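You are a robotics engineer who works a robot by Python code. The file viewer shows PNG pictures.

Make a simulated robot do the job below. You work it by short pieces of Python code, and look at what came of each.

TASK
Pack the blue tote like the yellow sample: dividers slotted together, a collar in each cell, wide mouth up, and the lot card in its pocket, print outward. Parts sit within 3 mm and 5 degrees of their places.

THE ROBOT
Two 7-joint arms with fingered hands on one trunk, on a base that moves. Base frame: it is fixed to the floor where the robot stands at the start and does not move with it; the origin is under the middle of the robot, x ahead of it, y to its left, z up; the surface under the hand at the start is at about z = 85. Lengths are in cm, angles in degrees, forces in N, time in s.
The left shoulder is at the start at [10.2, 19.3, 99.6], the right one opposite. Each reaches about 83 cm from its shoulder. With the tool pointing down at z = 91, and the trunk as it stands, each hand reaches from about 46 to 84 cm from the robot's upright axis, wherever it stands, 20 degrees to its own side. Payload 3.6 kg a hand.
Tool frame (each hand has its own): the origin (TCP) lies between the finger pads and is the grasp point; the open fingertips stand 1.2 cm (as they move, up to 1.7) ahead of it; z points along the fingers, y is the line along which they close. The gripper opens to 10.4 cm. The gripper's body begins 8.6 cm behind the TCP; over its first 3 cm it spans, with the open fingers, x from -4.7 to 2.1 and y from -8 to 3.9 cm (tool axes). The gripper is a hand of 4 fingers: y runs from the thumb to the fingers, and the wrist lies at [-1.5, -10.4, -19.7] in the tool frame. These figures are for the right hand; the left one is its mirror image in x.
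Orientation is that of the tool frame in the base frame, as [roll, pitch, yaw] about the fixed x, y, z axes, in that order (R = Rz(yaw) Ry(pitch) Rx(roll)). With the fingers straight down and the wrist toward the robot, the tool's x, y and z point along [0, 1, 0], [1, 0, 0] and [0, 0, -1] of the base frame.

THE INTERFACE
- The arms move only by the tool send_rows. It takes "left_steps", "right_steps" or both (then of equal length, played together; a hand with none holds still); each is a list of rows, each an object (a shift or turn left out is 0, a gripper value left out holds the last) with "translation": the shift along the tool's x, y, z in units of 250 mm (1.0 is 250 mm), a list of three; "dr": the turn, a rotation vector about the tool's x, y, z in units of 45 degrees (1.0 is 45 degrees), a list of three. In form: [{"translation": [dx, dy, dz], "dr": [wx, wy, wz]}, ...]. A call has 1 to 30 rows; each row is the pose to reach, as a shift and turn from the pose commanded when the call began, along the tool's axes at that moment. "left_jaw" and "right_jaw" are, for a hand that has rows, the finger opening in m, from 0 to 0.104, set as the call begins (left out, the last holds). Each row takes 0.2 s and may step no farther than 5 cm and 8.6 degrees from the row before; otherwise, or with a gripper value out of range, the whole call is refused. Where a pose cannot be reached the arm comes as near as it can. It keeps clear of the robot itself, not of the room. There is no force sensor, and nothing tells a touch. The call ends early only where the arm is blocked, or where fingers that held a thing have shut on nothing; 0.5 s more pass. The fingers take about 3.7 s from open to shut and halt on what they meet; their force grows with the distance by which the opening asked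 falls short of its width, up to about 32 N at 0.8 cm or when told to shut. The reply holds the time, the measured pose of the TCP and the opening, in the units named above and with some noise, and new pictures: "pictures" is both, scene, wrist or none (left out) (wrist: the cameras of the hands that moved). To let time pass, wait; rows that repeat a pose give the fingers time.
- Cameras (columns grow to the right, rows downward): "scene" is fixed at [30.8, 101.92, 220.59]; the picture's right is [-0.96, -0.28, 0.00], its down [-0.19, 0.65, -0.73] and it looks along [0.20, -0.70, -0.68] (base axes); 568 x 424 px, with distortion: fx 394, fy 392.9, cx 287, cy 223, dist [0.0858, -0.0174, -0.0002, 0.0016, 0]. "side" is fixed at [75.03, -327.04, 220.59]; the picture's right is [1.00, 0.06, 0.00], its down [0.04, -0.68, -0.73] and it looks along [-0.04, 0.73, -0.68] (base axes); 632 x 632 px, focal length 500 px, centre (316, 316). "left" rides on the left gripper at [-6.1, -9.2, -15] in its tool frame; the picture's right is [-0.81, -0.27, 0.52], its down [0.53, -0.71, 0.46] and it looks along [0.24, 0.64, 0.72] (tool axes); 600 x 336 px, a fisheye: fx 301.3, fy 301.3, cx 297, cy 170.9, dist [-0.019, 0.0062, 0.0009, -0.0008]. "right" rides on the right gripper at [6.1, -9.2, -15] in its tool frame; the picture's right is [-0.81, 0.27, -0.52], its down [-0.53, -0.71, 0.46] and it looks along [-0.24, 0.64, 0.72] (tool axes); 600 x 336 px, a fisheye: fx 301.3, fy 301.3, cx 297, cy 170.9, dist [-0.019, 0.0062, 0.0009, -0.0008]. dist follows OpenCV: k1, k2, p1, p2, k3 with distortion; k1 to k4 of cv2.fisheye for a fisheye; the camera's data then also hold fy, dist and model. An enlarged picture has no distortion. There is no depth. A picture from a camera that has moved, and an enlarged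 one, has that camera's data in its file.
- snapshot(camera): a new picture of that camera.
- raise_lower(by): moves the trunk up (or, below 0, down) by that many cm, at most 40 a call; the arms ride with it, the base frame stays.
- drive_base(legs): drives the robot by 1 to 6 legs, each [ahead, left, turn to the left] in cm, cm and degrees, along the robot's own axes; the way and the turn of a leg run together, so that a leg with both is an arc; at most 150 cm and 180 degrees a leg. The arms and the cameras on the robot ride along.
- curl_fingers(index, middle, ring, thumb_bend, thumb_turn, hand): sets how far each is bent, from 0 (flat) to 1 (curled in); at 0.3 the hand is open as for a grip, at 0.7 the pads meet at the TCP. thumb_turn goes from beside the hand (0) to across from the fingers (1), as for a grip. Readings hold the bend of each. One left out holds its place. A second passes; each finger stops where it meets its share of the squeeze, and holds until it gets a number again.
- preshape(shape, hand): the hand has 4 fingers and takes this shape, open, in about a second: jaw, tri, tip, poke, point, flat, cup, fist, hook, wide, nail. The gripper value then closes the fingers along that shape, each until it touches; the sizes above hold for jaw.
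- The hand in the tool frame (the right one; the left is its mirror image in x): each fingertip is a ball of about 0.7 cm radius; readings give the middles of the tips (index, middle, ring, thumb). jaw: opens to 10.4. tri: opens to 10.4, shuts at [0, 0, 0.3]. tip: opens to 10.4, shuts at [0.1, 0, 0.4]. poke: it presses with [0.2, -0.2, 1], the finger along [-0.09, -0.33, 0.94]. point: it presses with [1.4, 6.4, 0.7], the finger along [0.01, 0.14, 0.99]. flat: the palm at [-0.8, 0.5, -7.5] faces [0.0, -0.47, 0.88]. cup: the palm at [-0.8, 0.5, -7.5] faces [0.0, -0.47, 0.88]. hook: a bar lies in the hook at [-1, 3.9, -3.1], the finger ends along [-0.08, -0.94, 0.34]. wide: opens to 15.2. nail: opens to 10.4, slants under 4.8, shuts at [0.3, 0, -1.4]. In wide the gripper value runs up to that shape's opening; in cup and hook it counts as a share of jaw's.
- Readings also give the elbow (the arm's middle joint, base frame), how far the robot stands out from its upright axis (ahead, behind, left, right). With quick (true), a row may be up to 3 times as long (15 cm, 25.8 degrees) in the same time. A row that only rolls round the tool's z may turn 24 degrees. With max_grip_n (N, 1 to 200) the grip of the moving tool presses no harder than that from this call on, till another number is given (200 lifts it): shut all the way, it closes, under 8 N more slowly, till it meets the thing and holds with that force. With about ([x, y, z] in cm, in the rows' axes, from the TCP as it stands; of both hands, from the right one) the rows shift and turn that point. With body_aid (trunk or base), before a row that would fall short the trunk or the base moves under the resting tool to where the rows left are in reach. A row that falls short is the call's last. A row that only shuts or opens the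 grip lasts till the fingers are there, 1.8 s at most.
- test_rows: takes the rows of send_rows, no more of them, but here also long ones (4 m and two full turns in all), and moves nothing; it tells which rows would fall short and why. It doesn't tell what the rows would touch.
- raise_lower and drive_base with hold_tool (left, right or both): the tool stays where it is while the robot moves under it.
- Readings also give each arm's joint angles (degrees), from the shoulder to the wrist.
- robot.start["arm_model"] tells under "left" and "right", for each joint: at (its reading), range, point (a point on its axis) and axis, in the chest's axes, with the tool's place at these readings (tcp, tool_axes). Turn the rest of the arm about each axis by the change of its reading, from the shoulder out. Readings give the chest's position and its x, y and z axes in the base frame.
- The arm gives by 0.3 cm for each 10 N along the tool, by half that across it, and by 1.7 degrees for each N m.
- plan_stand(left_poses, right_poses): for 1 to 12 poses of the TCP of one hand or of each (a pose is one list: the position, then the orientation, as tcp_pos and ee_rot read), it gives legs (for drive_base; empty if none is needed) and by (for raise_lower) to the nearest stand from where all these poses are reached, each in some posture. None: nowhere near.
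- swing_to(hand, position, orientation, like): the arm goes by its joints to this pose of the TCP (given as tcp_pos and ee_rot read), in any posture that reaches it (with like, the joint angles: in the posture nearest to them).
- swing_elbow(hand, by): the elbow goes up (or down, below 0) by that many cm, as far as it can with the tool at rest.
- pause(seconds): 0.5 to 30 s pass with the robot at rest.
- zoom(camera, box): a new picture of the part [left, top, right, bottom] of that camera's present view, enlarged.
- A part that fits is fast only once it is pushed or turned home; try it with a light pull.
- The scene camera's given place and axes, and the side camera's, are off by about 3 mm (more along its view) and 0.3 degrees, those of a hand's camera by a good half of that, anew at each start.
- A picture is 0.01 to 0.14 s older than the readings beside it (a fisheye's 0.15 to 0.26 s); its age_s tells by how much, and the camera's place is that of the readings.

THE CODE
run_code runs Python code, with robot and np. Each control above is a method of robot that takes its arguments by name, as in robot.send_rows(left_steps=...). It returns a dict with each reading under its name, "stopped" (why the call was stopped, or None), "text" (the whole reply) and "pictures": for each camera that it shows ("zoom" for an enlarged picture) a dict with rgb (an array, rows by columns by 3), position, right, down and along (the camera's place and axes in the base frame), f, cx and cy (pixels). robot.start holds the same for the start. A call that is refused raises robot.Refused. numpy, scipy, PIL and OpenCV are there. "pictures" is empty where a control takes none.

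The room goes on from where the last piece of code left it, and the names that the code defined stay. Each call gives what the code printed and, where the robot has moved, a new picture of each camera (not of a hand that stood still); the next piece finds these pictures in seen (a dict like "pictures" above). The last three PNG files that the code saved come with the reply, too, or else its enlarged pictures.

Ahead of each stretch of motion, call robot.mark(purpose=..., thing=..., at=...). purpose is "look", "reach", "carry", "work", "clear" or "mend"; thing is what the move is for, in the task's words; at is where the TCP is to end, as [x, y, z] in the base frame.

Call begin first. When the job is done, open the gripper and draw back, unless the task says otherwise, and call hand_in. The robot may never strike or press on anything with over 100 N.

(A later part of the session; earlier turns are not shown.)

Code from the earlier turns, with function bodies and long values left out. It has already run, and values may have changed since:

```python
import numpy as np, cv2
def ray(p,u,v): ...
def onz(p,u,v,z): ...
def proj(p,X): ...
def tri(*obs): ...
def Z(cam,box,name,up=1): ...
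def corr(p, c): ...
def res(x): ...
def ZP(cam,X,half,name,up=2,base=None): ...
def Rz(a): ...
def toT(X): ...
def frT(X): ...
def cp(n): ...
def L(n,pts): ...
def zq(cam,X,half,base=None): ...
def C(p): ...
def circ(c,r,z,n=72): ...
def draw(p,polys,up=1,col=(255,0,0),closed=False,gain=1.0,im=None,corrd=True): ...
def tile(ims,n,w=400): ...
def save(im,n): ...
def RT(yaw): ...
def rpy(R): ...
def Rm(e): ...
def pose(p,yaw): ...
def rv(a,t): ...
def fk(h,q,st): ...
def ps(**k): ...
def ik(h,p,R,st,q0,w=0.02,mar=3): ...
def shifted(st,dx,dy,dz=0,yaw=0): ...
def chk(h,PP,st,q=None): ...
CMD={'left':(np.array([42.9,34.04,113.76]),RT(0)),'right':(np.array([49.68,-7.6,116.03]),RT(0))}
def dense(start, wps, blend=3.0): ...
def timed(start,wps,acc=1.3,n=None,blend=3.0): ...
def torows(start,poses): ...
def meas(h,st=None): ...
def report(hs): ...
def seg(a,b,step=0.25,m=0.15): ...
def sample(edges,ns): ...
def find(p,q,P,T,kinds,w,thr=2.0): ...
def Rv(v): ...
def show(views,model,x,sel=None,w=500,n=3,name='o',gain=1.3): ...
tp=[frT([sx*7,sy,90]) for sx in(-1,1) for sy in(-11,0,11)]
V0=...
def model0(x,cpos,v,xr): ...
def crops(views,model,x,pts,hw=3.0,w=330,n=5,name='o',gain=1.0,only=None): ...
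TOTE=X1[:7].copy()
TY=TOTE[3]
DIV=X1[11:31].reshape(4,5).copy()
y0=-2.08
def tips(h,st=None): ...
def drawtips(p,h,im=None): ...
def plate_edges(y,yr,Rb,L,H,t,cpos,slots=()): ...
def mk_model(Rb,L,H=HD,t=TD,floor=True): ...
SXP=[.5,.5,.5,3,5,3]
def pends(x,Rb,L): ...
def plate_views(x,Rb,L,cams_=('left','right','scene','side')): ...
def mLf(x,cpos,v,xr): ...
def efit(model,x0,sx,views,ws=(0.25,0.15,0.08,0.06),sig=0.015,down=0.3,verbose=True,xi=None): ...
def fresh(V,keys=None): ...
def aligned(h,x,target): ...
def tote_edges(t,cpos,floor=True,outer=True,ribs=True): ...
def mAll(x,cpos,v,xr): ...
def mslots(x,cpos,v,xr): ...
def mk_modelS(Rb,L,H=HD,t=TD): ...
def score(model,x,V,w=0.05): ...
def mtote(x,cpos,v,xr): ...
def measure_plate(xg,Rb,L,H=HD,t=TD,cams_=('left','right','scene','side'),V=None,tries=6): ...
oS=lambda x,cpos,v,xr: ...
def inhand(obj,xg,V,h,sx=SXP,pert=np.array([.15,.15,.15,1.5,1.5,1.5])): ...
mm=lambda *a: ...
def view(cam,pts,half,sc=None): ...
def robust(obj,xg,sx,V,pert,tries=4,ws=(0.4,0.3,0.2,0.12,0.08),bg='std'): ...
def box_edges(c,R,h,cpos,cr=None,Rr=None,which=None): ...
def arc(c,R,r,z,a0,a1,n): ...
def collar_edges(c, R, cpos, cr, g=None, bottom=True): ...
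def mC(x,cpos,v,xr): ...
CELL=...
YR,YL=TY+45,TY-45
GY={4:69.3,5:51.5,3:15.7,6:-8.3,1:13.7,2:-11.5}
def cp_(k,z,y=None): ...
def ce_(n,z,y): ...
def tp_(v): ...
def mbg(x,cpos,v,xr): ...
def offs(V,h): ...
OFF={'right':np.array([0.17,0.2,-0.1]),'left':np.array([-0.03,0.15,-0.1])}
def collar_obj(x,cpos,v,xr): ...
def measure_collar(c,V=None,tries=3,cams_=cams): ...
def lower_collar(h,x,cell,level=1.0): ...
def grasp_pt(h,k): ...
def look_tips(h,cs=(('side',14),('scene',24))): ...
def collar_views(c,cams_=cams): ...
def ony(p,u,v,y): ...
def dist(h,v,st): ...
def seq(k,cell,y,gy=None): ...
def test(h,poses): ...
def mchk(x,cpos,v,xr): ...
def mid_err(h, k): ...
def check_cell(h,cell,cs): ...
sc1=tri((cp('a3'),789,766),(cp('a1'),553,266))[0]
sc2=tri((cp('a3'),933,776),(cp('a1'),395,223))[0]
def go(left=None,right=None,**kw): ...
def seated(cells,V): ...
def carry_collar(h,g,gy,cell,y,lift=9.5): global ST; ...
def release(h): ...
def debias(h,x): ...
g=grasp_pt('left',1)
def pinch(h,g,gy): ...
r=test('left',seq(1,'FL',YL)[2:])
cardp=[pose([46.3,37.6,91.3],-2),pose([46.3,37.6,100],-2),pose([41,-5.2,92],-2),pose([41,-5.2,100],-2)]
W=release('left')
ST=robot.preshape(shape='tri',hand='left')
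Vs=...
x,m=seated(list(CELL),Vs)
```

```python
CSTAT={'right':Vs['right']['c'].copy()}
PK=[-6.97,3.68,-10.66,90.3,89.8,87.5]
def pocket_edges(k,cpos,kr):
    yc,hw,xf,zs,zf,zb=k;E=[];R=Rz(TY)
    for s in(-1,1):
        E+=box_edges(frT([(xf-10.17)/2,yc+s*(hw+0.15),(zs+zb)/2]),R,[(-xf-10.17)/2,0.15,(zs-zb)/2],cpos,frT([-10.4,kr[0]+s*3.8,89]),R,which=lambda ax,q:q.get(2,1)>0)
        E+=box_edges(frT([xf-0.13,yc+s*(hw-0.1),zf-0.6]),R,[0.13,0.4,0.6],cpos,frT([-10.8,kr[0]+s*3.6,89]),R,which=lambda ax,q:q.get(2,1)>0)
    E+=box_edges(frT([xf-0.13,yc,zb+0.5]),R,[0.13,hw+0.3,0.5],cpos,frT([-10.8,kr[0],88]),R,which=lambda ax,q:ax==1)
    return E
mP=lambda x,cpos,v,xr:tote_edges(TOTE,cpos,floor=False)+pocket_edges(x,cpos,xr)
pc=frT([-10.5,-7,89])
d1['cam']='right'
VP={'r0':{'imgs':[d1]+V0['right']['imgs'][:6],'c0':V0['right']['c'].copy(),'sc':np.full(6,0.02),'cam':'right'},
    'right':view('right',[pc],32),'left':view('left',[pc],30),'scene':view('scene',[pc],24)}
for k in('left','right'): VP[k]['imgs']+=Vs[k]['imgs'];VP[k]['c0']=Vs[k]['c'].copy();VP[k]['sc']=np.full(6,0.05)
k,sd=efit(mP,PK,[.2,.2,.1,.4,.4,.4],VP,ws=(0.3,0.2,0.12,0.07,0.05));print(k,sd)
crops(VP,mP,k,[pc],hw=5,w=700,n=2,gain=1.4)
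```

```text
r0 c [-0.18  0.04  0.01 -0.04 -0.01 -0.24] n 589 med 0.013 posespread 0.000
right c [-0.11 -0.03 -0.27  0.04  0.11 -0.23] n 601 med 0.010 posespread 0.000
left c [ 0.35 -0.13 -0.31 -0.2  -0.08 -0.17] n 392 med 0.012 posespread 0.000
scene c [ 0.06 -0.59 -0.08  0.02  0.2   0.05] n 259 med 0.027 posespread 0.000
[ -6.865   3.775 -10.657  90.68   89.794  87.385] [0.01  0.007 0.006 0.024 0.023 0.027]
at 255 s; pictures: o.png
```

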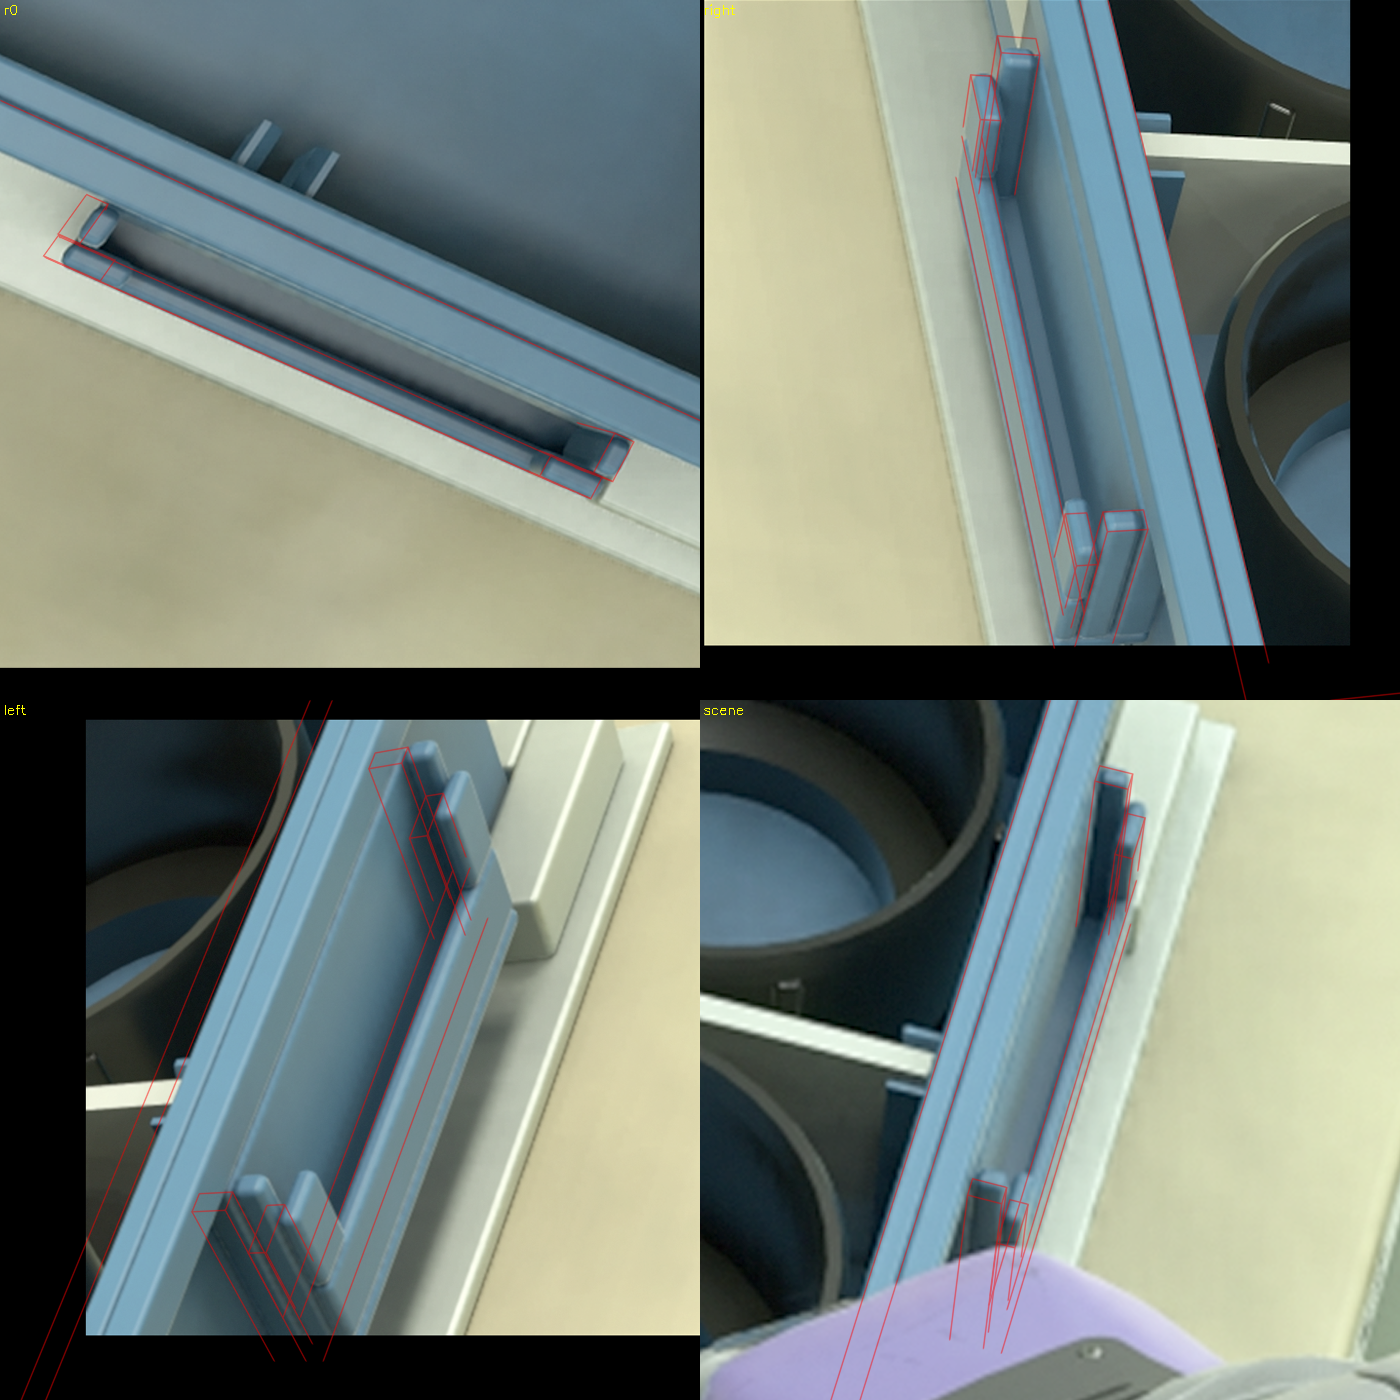

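```python
g=DIV[3,:3]+[0,0.1,0];g[2]=91.47
go(left=[(g+[0,0,6.3],RT(y0),2.4,3.5),(g,RT(y0),1.1)],left_jaw=0.02,max_grip_n=200)
save(tile(look_tips('left',(('side',12),('scene',24),('left',70))),3,480),'o')
```

```text
rows 16
left tcp [46.44 37.69 91.39] rot [180.0, 0.0, 88.0] err [ 0.16 -0.05 -0.08] [-0.   -0.    0.08] open 1.96
  tips [[-0.89, 1.64, 0.39], [0.97, 1.66, 0.37], [2.48, -0.65, -5.44], [0.0, -1.81, 0.28]] bend [0.62, 0.63, 0.95, 0.62, 1.0]
  q [46.2, 88.8, -34.0, 106.6, 70.9, -42.0, 23.2] elbow [8.5, 45.4, 117.95]
t 258.6 chest [3.67, -5.08, 120.08] base [-1.06, -5.24, 0.1] stopped None
at 259 s; pictures: scene, left, side, o.png
```

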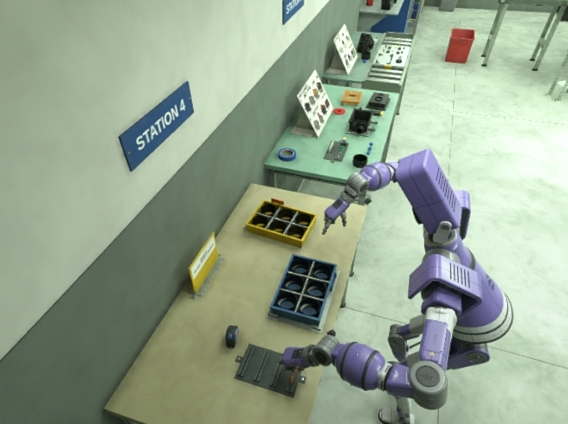

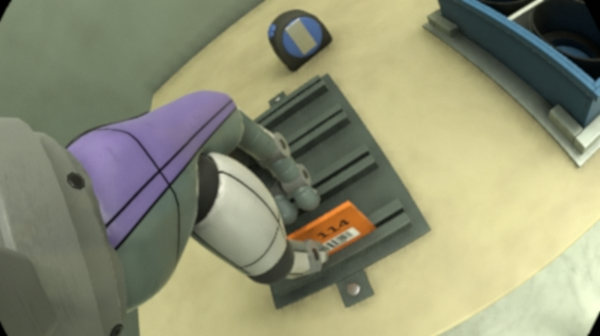

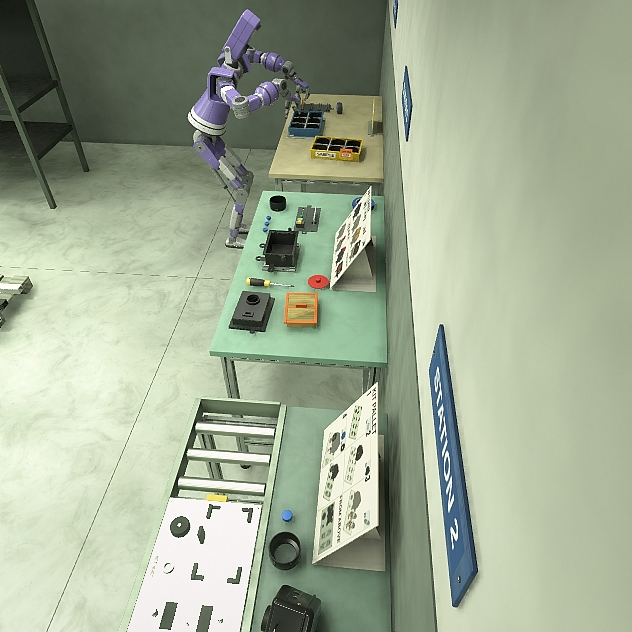

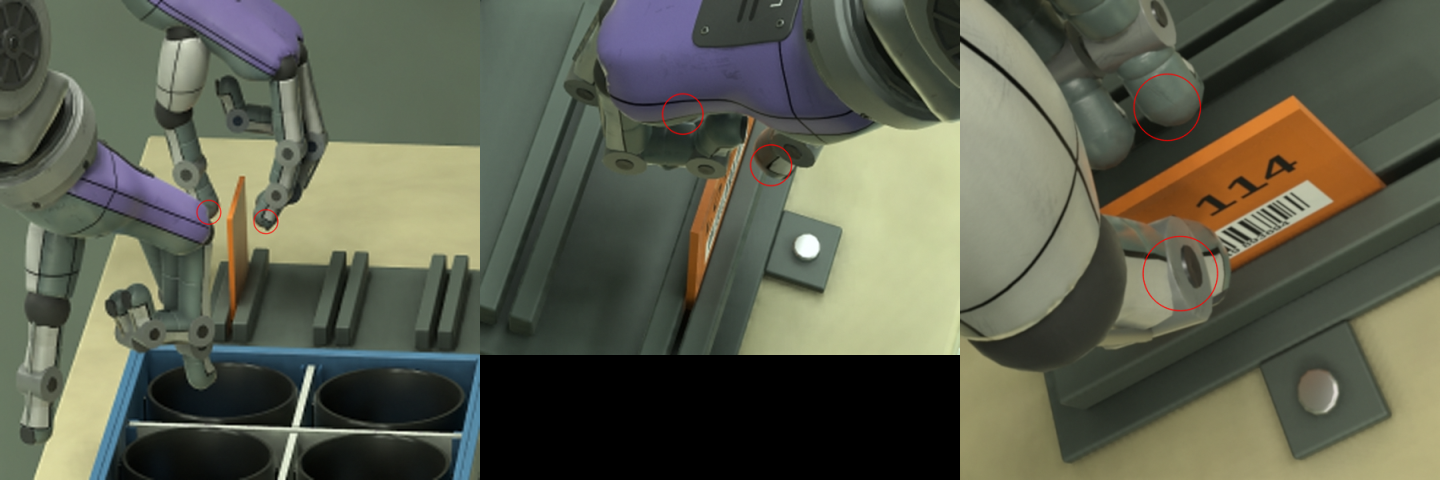

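```python
go(left=[],n=1,left_jaw=0.0)
PC=np.array([-10.40,-6.965])
h=frT([PC[0],PC[1],97.9])+[0,0.08,0];Rh=Rv([0,-3,0])@RT(TY)
r=test('left',[(g+[0,0,9],RT(y0)),(h+[0,0,2.2],Rh),(h-[0,0,5],Rh)]);assert 'every row' in r['text']
robot.mark(purpose='carry',thing='lot card',at=[float(h[0]),float(h[1]),93.1])
go(left=[(g+[0,0,2],RT(y0),1.0,0),(g+[0,0,9],RT(y0),3,3.0),(h+[0,0,2.2],Rh,4,2),(h,Rh,1.2)],quiet=True)
ST=robot.pause(seconds=0.5);report(['left'])
def card_views(c):
    V={'left':view('left',[c],60),'right':view('right',[c],45),'scene':view('scene',[c],24),'side':view('side',[c],14)}
    V['left']['imgs']+=view('left',tp+[pc],55)['imgs'];V['right']['imgs']+=view('right',tp+[pc],50)['imgs']
    V['right']['c0']=CSTAT['right'].copy();V['right']['sc']=np.array([.06]*3+[.08]*3)
    return V
oC=lambda x,cpos,v,xr:plate_edges(x,xr,Rz(TY),7.0,x[6],0.3,cpos)
def measure_card(c,H=6.2,sH=0.1,tries=4,V=None):
    V=V or card_views(c)
    x,sd,model=robust(oC,np.r_[c,0,0,0,H],SXP+[sH],V,np.array([.15,.15,.15,1.5,1.5,1.5,0.01]),tries)
    print('T',toT(x[:3]),'rot',x[3:6],'H',x[6],'bottom',toT(x[:3]+Rv(x[3:6])@[0,0,-x[6]/2]),'sd',sd)
    crops(V,model,x,[x[:3]-[0,0,1.5]],n=4,w=380,hw=6.5)
    return x,V
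x,V11=measure_card(frT([PC[0],PC[1],95.45]))
```

```text
rows 1
left tcp [46.4  37.71 91.45] rot [179.9, 0.0, 88.0] err [ 0.12 -0.03 -0.02] [-0.   -0.1   0.08] open 0.01
  tips [[-0.95, 0.4, 0.43], [0.9, 0.44, 0.36], [2.52, -0.8, -5.99], [0.04, -0.64, 0.22]] bend [0.7, 0.71, 0.98, 0.69, 1.0]
  q [46.2, 88.8, -34.0, 106.7, 70.8, -41.9, 23.4] elbow [8.5, 45.4, 117.95]
t 260.4 chest [3.69, -5.09, 120.08] base [-1.06, -5.24, 0.1] stopped None
every row is in reach
left tcp [40.99 -4.92 97.79] rot [177.1, 0.1, 87.7] err [ 0.04  0.07 -0.11] [-0.2   0.11 -0.23] open 0.01
  tips [[-0.93, 0.34, 0.35], [0.9, 0.44, 0.36], [2.57, -0.52, -6.58], [0.0, -0.86, 0.24]] bend [0.7, 0.71, 1.0, 0.69, 1.0]
  q [103.7, 26.0, -83.2, 132.0, 42.2, -104.3, 94.2] elbow [34.0, 25.51, 113.45]
t 264.8 chest [3.68, -5.08, 120.07] base [-1.06, -5.24, 0.1] stopped None
left c [-0.04 -0.12 -0.03  0.    0.01 -0.17] n 389 med 0.012 posespread 0.000
right c [-0.12 -0.02 -0.25  0.04  0.12 -0.24] n 581 med 0.010 posespread 0.000
scene c [ 0.06 -0.59 -0.08  0.02  0.2   0.05] n 233 med 0.017 posespread 0.000
side c [-0.01 -0.05  0.06 -0.02  0.15  0.11] n 423 med 0.016 posespread 0.000
scores [371, 371, 372, 370] 379
T [-10.561  -6.768  95.414] rot [ 1.833  1.233 -1.702] H 6.180592919227273 bottom [-10.629  -6.67   92.326] sd [0.007 0.019 0.021 0.245 0.119 0.109 0.033]
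at 265 s; pictures: scene, left, side, o.png
```

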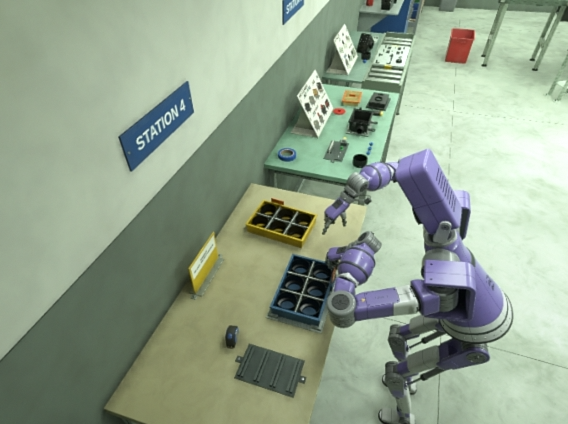

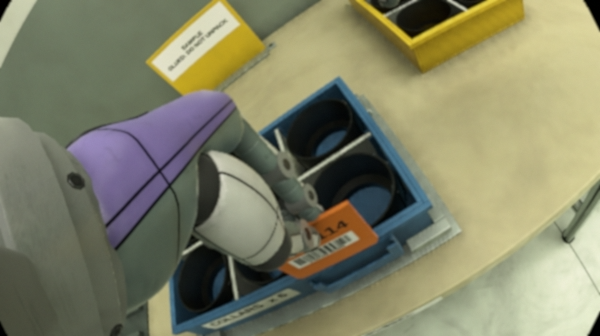

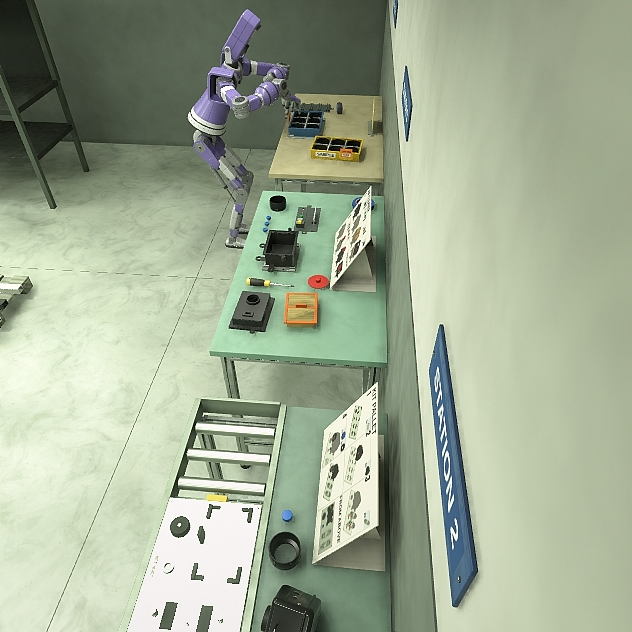

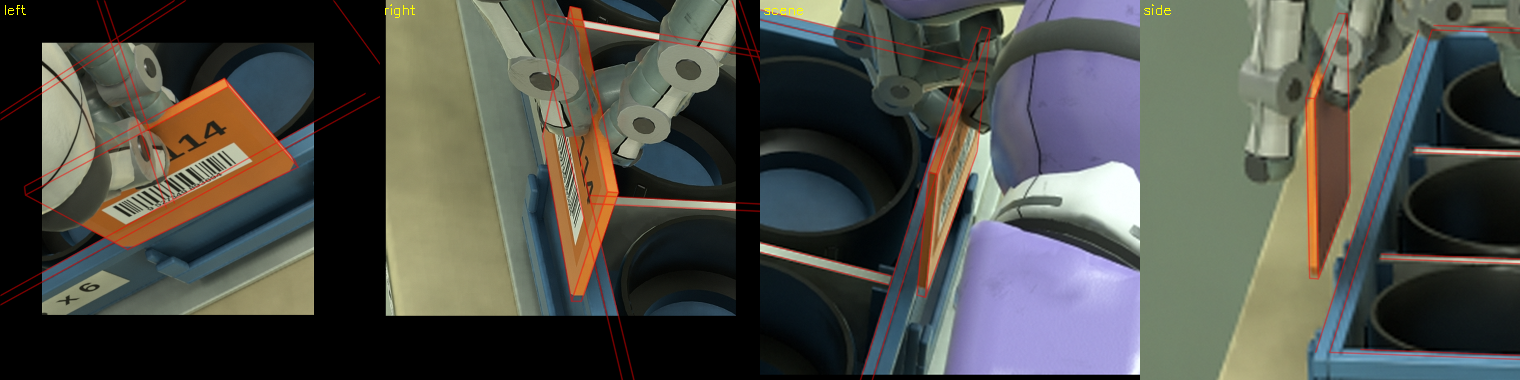

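```python
HC=6.2
tg=frT([-10.46,PC[1],91.85+HC/2]);p,R=aligned('left',x,tg)
go(left=[(p,R,0.4,0.15),(p-[0,0,0.95],R,0.4)],quiet=True)
ST=robot.pause(seconds=0.5);report(['left'])
x,V11=measure_card(tg-[0,0,0.95],sH=0.02,tries=2)
```

```text
left tcp [41.06 -5.15 96.69] rot [176.1, 1.7, 89.5] err [ 0.07 -0.05  0.2 ] [ 0.    0.37 -0.13] open 0.01
  tips [[-0.93, 0.34, 0.35], [0.9, 0.44, 0.36], [2.57, -0.52, -6.58], [0.0, -0.86, 0.24]] bend [0.7, 0.71, 1.0, 0.69, 1.0]
  q [101.5, 26.1, -84.7, 132.3, 38.2, -104.0, 96.8] elbow [33.82, 25.39, 112.25]
t 267.0 chest [3.68, -5.08, 120.07] base [-1.06, -5.24, 0.1] stopped None
left c [-0.04 -0.1  -0.01  0.05 -0.13 -0.09] n 382 med 0.011 posespread 0.000
right c [-0.13 -0.03 -0.26  0.04  0.14 -0.25] n 584 med 0.009 posespread 0.000
scene c [ 0.06 -0.59 -0.08  0.02  0.2   0.05] n 246 med 0.016 posespread 0.000
side c [-0.01 -0.05  0.06 -0.02  0.15  0.11] n 390 med 0.018 posespread 0.000
scores [383, 383] 384
T [-10.461  -6.993  94.078] rot [0.213 0.326 0.118] H 6.198921297184771 bottom [-10.479  -6.982  90.978] sd [0.008 0.017 0.02  0.237 0.117 0.109 0.018]
at 267 s; pictures: scene, left, side, o.png
```

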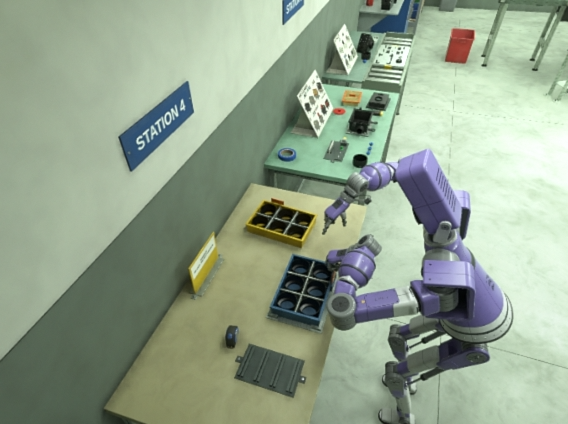

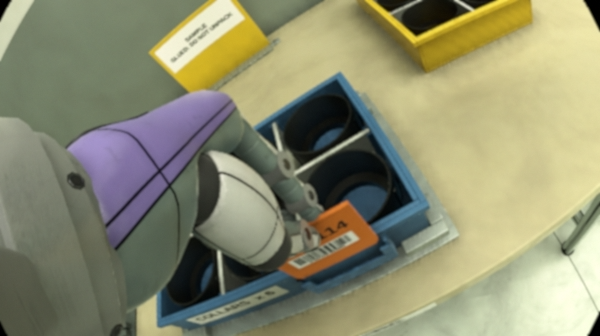

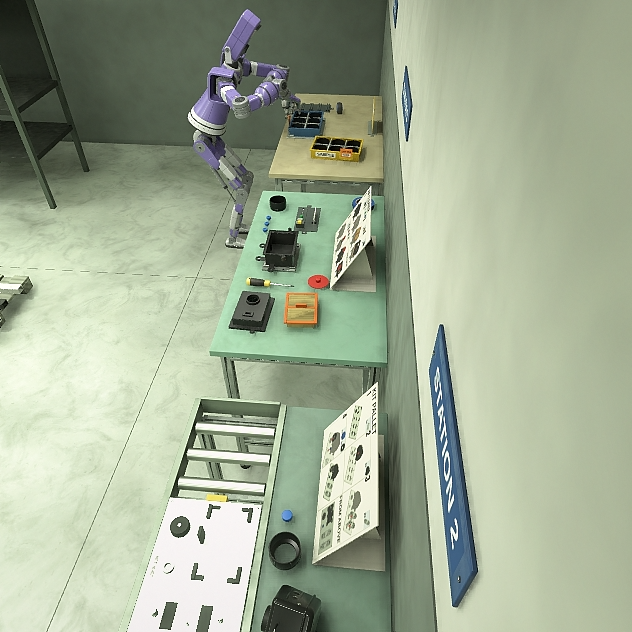

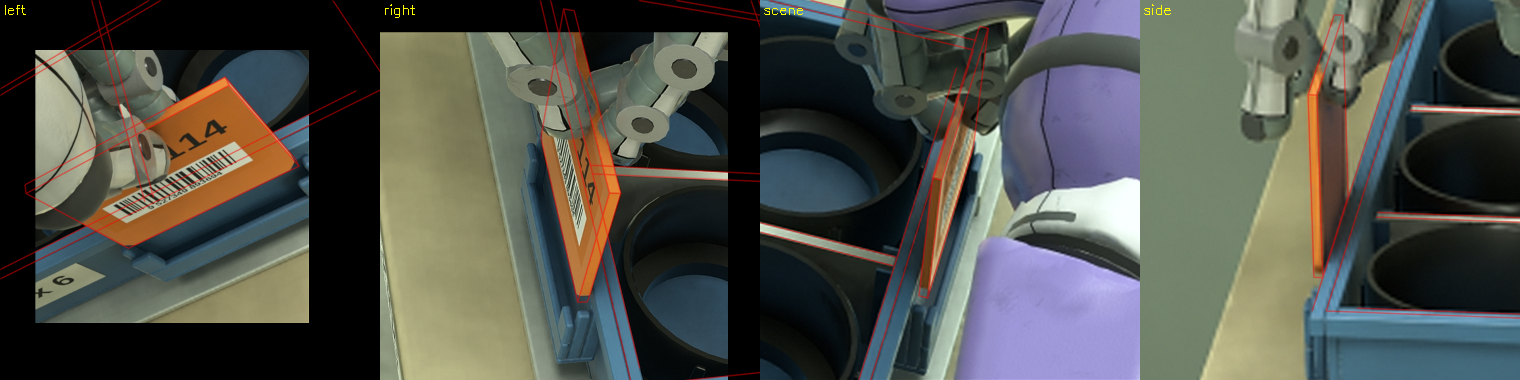

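```python
p,R=CMD['left'];p=p+Rz(TY)@[0.13,0.01,-0.2]
go(left=[(p,R,0.25,0.1),(p-[0,0,1.5],R,0.4)])
x,V11=measure_card(frT([-10.36,PC[1],92.45]),sH=0.02,tries=2)
b=toT(x[:3]+Rv(x[3:6])@[0,0,-3.1])
if -10.53<b[0]<-10.25 and b[2]<89.55 and np.abs(x[3:6]).max()<1.5:
    p,R=CMD['left'];go(left=[(p+[-0.02,0,-1.9],R,0.5)],quiet=True)
    ST=robot.pause(seconds=0.5);report(['left'])
    x,V11=measure_card(frT([-10.38,PC[1],90.6]),sH=0.02,tries=2)
```

```text
rows 5
left tcp [41.19 -5.17 94.92] rot [176.1, 1.7, 89.5] err [ 0.07 -0.07  0.13] [ 0.    0.37 -0.13] open 0.01
  tips [[-0.93, 0.34, 0.35], [0.9, 0.44, 0.36], [2.57, -0.52, -6.58], [0.0, -0.86, 0.24]] bend [0.7, 0.71, 1.0, 0.69, 1.0]
  q [99.7, 26.5, -86.5, 131.5, 35.3, -102.5, 96.8] elbow [33.53, 25.74, 110.92]
t 268.3 chest [3.68, -5.08, 120.07] base [-1.06, -5.24, 0.1] stopped None
left c [-0.17 -0.19 -0.14  0.05 -0.08 -0.17] n 357 med 0.014 posespread 0.000
right c [-0.11 -0.04 -0.26  0.02  0.11 -0.23] n 579 med 0.008 posespread 0.000
scene c [ 0.07 -0.59 -0.08  0.02  0.21  0.05] n 242 med 0.018 posespread 0.000
side c [-0.01 -0.05  0.06 -0.02  0.15  0.11] n 383 med 0.022 posespread 0.000
scores [360, 357] 362
T [-10.364  -6.941  92.573] rot [0.015 0.671 0.114] H 6.186265359363524 bottom [-10.4    -6.942  89.48 ] sd [0.008 0.019 0.022 0.265 0.127 0.108 0.018]
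left tcp [41.11 -5.11 93.27] rot [176.0, 1.8, 89.6] err [ 0.01 -0.01  0.38] [-0.1   0.27 -0.03] open 0.01
  tips [[-0.93, 0.34, 0.35], [0.9, 0.44, 0.36], [2.57, -0.52, -6.58], [0.0, -0.86, 0.24]] bend [0.7, 0.71, 1.0, 0.69, 1.0]
  q [97.7, 26.7, -88.4, 130.7, 32.1, -101.1, 97.0] elbow [32.98, 25.68, 109.94]
t 269.9 chest [3.66, -5.08, 120.07] base [-1.06, -5.24, 0.1] stopped None
left c [-0.05 -0.13  0.03  0.01  0.02 -0.17] n 378 med 0.021 posespread 0.000
right c [-0.11 -0.03 -0.25  0.05  0.13 -0.25] n 593 med 0.011 posespread 0.000
scene c [ 0.06 -0.59 -0.08  0.02  0.2   0.05] n 215 med 0.022 posespread 0.000
side c [-0.01 -0.05  0.06 -0.02  0.14  0.11] n 364 med 0.025 posespread 0.000
scores [250, 267] 278
T [-10.186  -6.957  90.687] rot [ 0.169 -2.917 -0.28 ] H 6.193336951689442 bottom [-10.029  -6.942  87.595] sd [0.009 0.021 0.025 0.294 0.143 0.139 0.019]
at 270 s; pictures: scene, left, side, o.png
```

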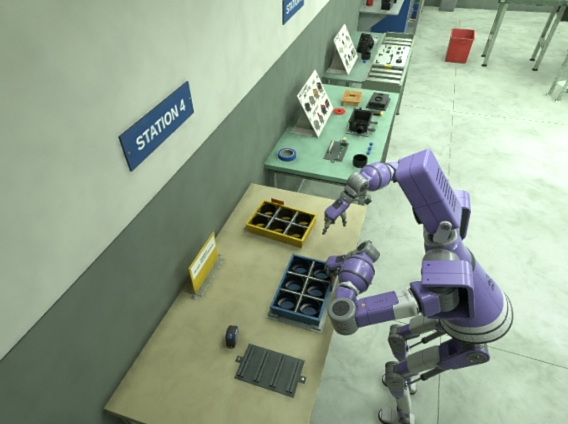

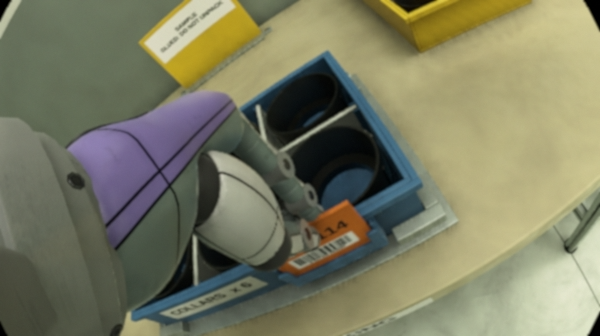

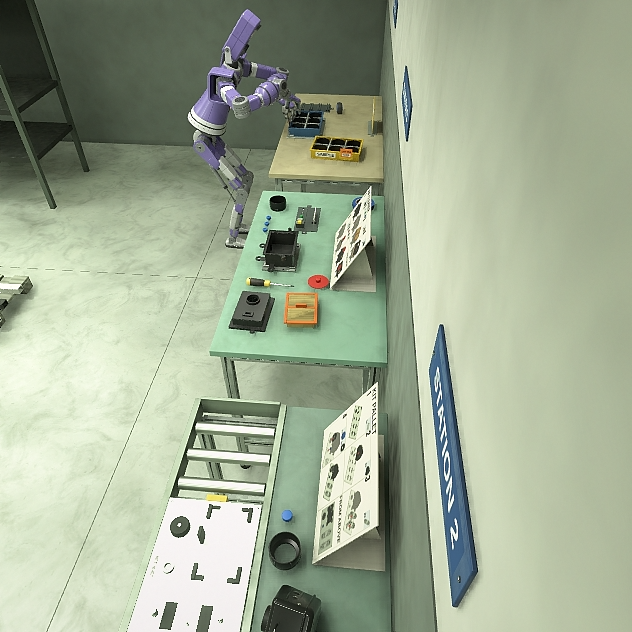

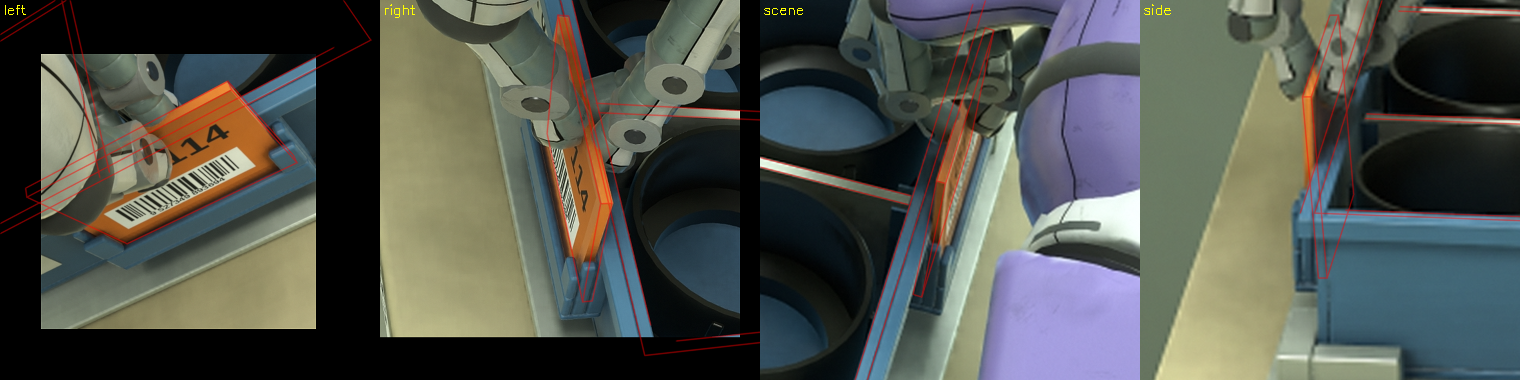

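```python
p,R=CMD['left'];fin=([46,22,106],RT(-30))
r=test('left',[(p+[0,0,6],R),fin]);assert 'every row' in r['text']
robot.mark(purpose='clear',thing='lot card',at=[46,22,106])
go(left=[],n=1,left_jaw=0.022,quiet=True)
go(left=[(p+[0,0,2],R,1.2,0),(p+[0,0,7],R,3,3.5),fin])
ST=robot.pause(seconds=0.5)
Vs={'left':view('left',tp+[pc],45),'right':view('right',tp+[pc],45),'scene':view('scene',[frT([a,b,90]) for a in(-6,5) for b in (-10,0,10)],24),'side':view('side',[frT([0,0,90])],22)}
Vs['right']['c0']=CSTAT['right'].copy();Vs['right']['sc']=np.array([.06]*3+[.08]*3)
Vs['left']['c0']=np.array([-0.05,-0.2,0.03,-0.03,-0.03,-0.17]);Vs['left']['sc']=np.array([.15]*3+[.12]*3)
efit(mbg,[0],[1],Vs,ws=(0.25,0.2,0.1,0.06))
x,m=seated(list(CELL),Vs)
ims=[zq('left',frT([0,0,90]),125)['rgb'],zq('right',frT([-2,-3,90]),115)['rgb'],Z('scene',[240,190,360,335],'t')['rgb'],Z('side',[275,85,380,190],'t')['rgb']]
save(tile(ims,2,750),'t')
crops(Vs,m,x,[CELL[n]+[0,0,90] for n in('NM','NL','FM')],hw=6,w=330,n=4,gain=1.4,name='o2')
```

```text
every row is in reach
rows 12
left tcp [ 46.15  22.06 106.04] rot [-179.9, 0.3, 60.2] err [0.15 0.06 0.04] [-0.21  0.24  0.2 ] open 2.22
  tips [[-0.96, 1.76, 0.39], [0.91, 1.83, 0.46], [2.45, -0.74, -5.53], [0.07, -1.94, 0.27]] bend [0.62, 0.62, 0.95, 0.62, 1.0]
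  q [105.1, 77.9, -64.5, 117.7, 88.7, -67.7, 10.6] elbow [14.83, 44.3, 118.69]
t 274.2 chest [3.54, -4.96, 120.05] base [-1.06, -5.24, 0.1] stopped None
left c [-0.03 -0.18 -0.02 -0.1  -0.02 -0.19] n 529 med 0.015 posespread 0.000
right c [-0.12 -0.02 -0.24  0.06  0.12 -0.24] n 542 med 0.008 posespread 0.000
scene c [ 0.06 -0.59 -0.08  0.02  0.2   0.06] n 496 med 0.016 posespread 0.000
side c [-0.01 -0.05  0.06 -0.02  0.15  0.11] n 466 med 0.015 posespread 0.000
NR off [-0.05 -0.05  0.05] sd [0.01 0.01 0.01]
NM off [-0.02  0.18 -0.08] sd [0.01 0.01 0.01]
NL off [ 0.25 -0.09 -0.07] sd [0.01 0.01 0.01]
FR off [ 0.1  -0.08  0.05] sd [0.01 0.01 0.01]
FM off [-0.18  0.1   0.01] sd [0.01 0.01 0.01]
FL off [ 0.12 -0.08 -0.06] sd [0.01 0.01 0.01]
at 275 s; pictures: scene, left, side, t.png, o2.png
```

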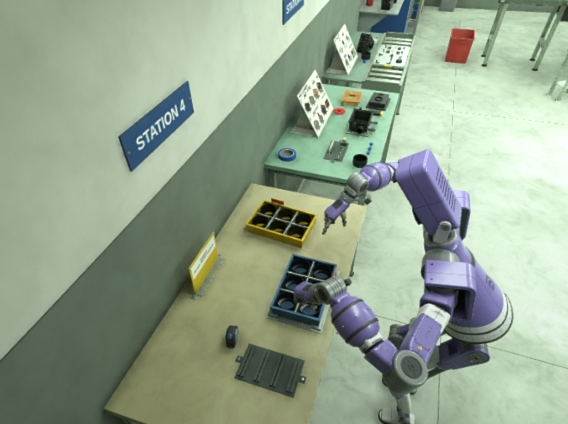

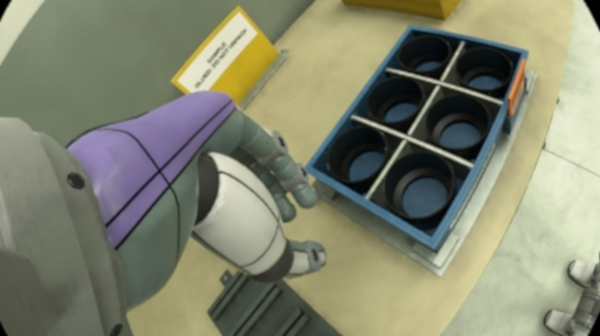

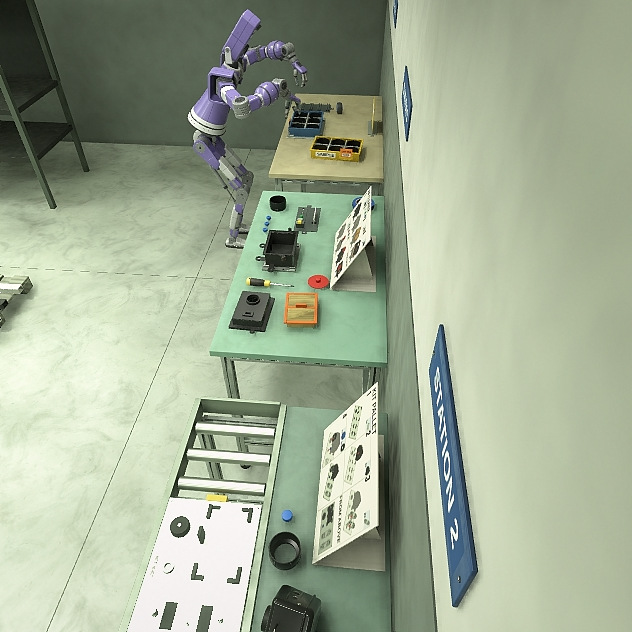

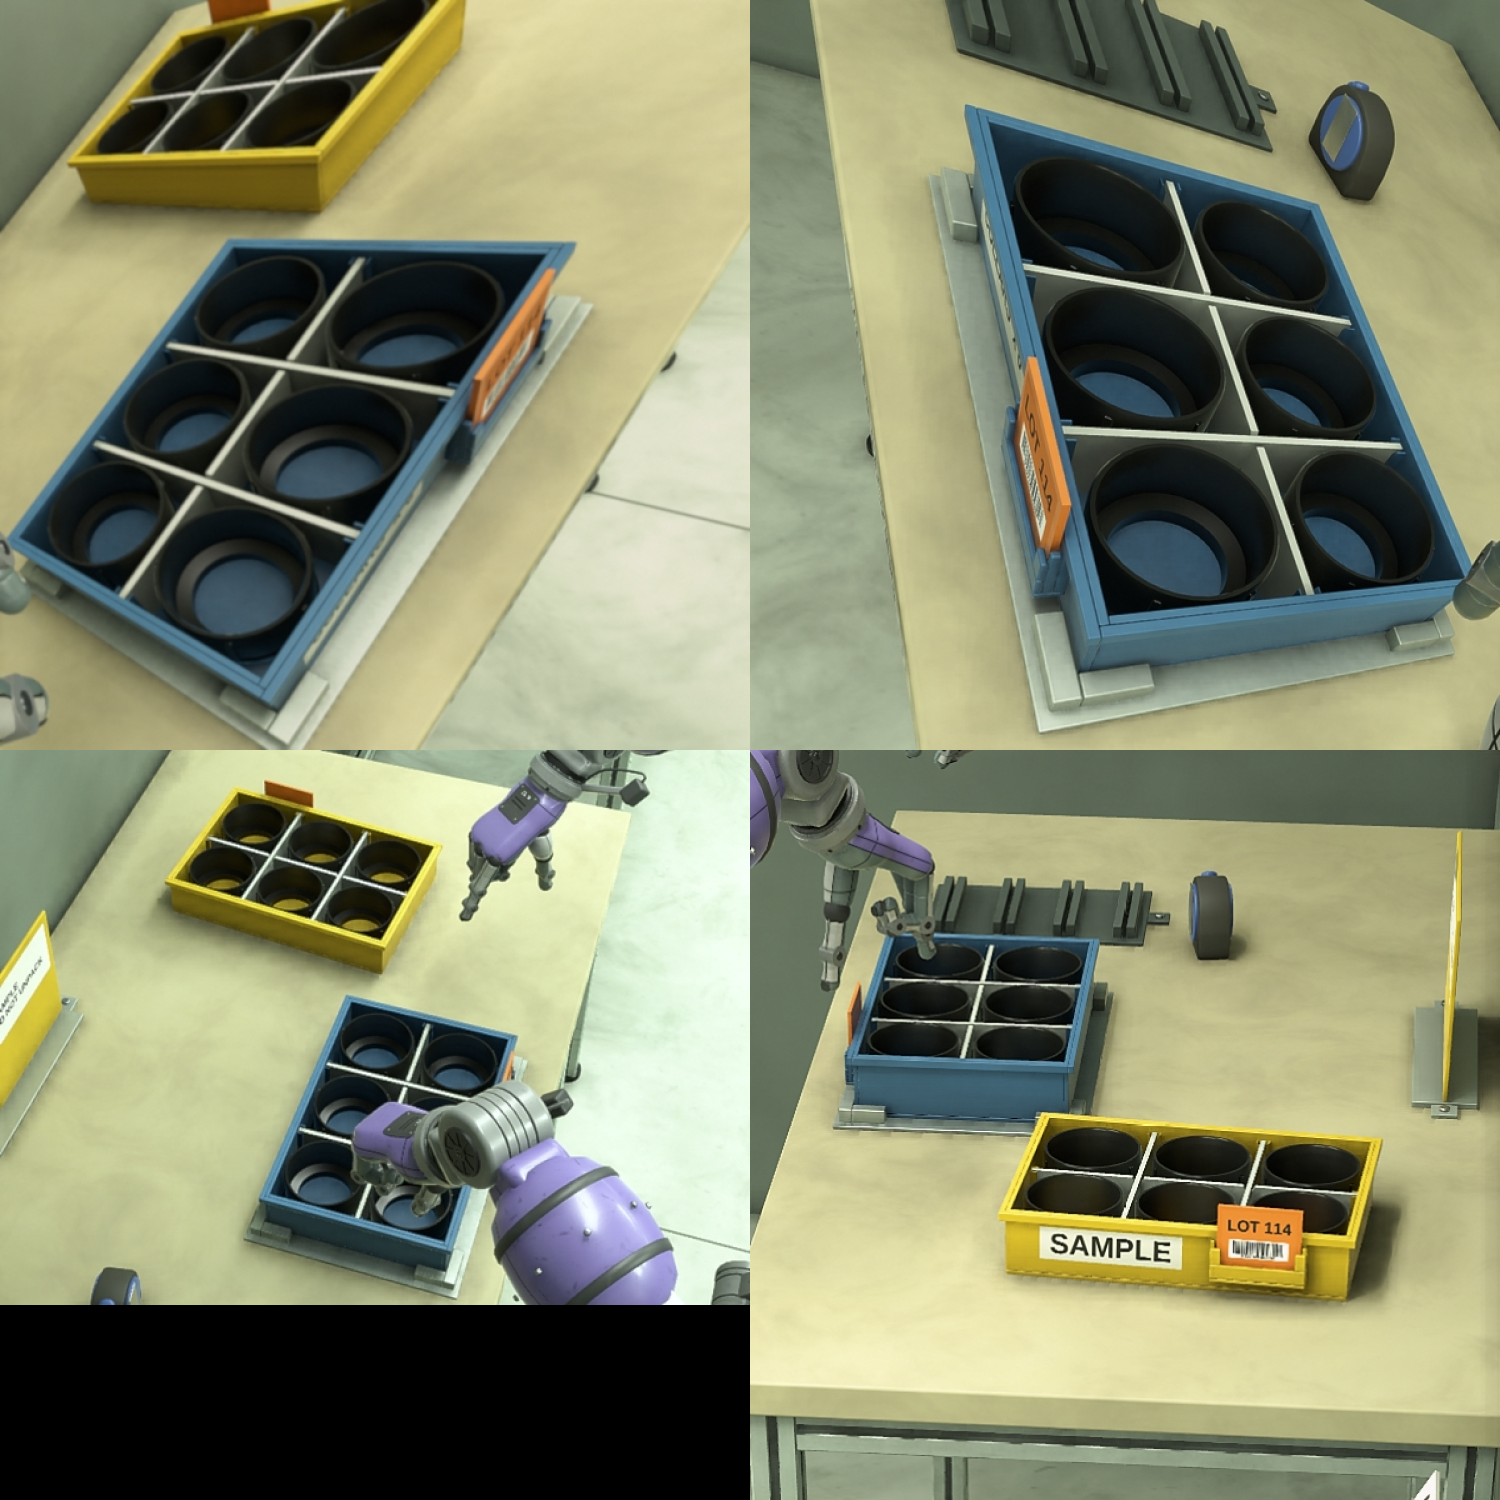

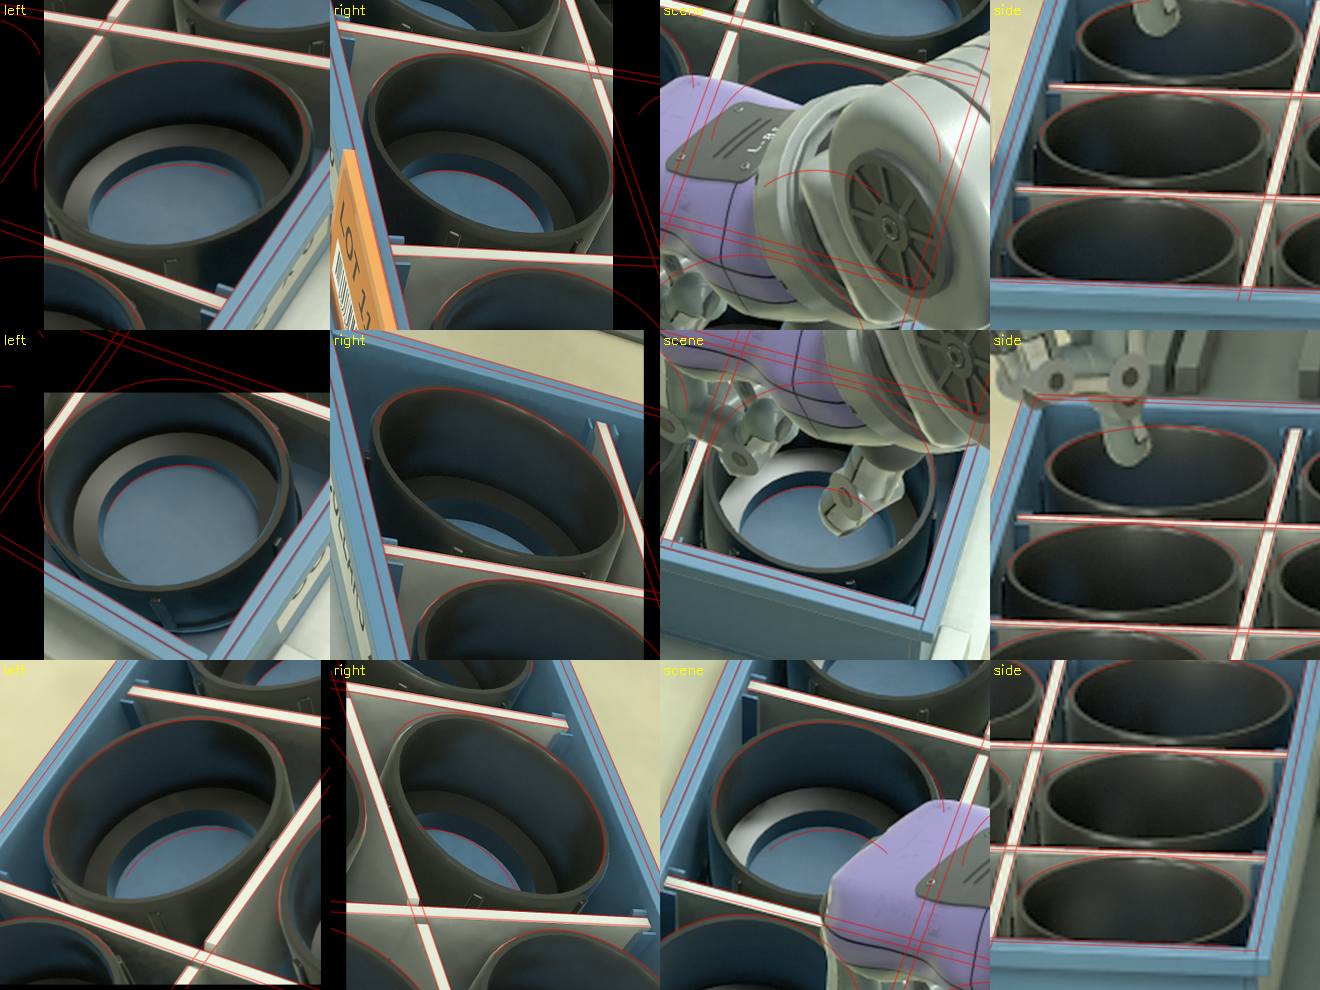

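```python
cells=list(CELL)
def mfull(x,cpos,v,xr):
    E=mbg(x,cpos,v,xr);zt,ro,ri,rh,zh,zb=x[12:18]
    for i,n in enumerate(cells):
        y=np.r_[x[2*i:2*i+2],zt];d=cpos-(CELL[n]+[0,0,91]);az=np.degrees(np.arctan2(d[1],d[0]));I=np.eye(3)
        E+=[arc(y,I,ro,0,az+85,az+275,50),arc(y,I,ri,0,az,az+355,90)]
        if np.degrees(np.arctan2(d[2]+4,np.hypot(d[0],d[1])))>36: E+=[arc(y,I,rh,-zb,az+135,az+225,30),arc(y,I,rh,-zh,az+130,az+230,30)]
    return E
x0_=np.r_[np.concatenate([CELL[n][:2] for n in cells]),91.0,4.138,3.88,2.85,4.0,4.73]
xf,sd=efit(mfull,x0_,[.2]*12+[.05,.01,.05,.05,.2,.05],Vs,ws=(0.12,0.12,0.1,0.08,0.06))
print(xf[12:])
for i,n in enumerate(cells):
    o=(Rz(-TY)@np.r_[xf[2*i:2*i+2]-CELL[n][:2],0])[:2];print(n,np.round(o,2),round(float(np.linalg.norm(o)),2))
crops(Vs,mfull,xf,[CELL[n]+[0,0,90] for n in cells],hw=5.5,w=330,n=4,gain=1.4,name='o2',only=['left','right'])
def oCt(x,cpos,v,xr):
    R=Rv(x[3:6])@Rz(TY);return mbg(x,cpos,v,xr)+box_edges(x[:3]-R@[0,0,1.4],R,[.15,3.5,1.4],cpos,xr[:3],Rz(TY),which=lambda ax,s:s.get(2,1)>0)
xk,sd=efit(oCt,np.r_[frT([-10.4,PC[1],93.8]),0,0,0],[.2,.2,.3,1,2,1],Vs,ws=(0.15,0.12,0.1,0.06),verbose=False)
print('card top',toT(xk[:3]),xk[3:],'above rim',xk[2]-TOTE[2])
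rim=[tri((cp('a3'),419,779),(cp('a1'),975,437))[0],tri((cp('a3'),1021,826),(cp('a1'),298,244))[0]];print('sample rim',rim,'card above rim',(sc1[2]+sc2[2]-rim[0][2]-rim[1][2])/2)
crops(Vs,oCt,xk,[xk[:3]-[0,0,2.5]],hw=6,w=380,n=3,name='o3',only=['left','right','side'])
```

```text
left c [-0.05 -0.18  0.01 -0.11  0.02 -0.21] n 1607 med 0.007 posespread 0.000
right c [-0.11 -0.01 -0.23  0.08  0.11 -0.24] n 1634 med 0.007 posespread 0.000
scene c [ 0.06 -0.59 -0.08  0.02  0.2   0.06] n 1502 med 0.011 posespread 0.000
side c [-0.01 -0.05  0.06 -0.02  0.15  0.11] n 1149 med 0.018 posespread 0.000
[91.053  4.139  3.925  2.875  3.786  4.757]
NR [-0.04 -0.04] 0.06
NM [-0.07  0.05] 0.09
NL [-0.03 -0.07] 0.07
FR [ 0.11 -0.07] 0.13
FM [0.01 0.03] 0.03
FL [ 0.06 -0.01] 0.06
card top [-10.425  -6.971  93.744] [-0.085 -0.022  0.029] above rim 2.2987521982456514
sample rim [array([ 56.34, -42.77,  90.93]), array([ 85.87, -46.61,  91.  ])] card above rim 2.335000000000008
at 275 s; pictures: o2.png, o3.png
```

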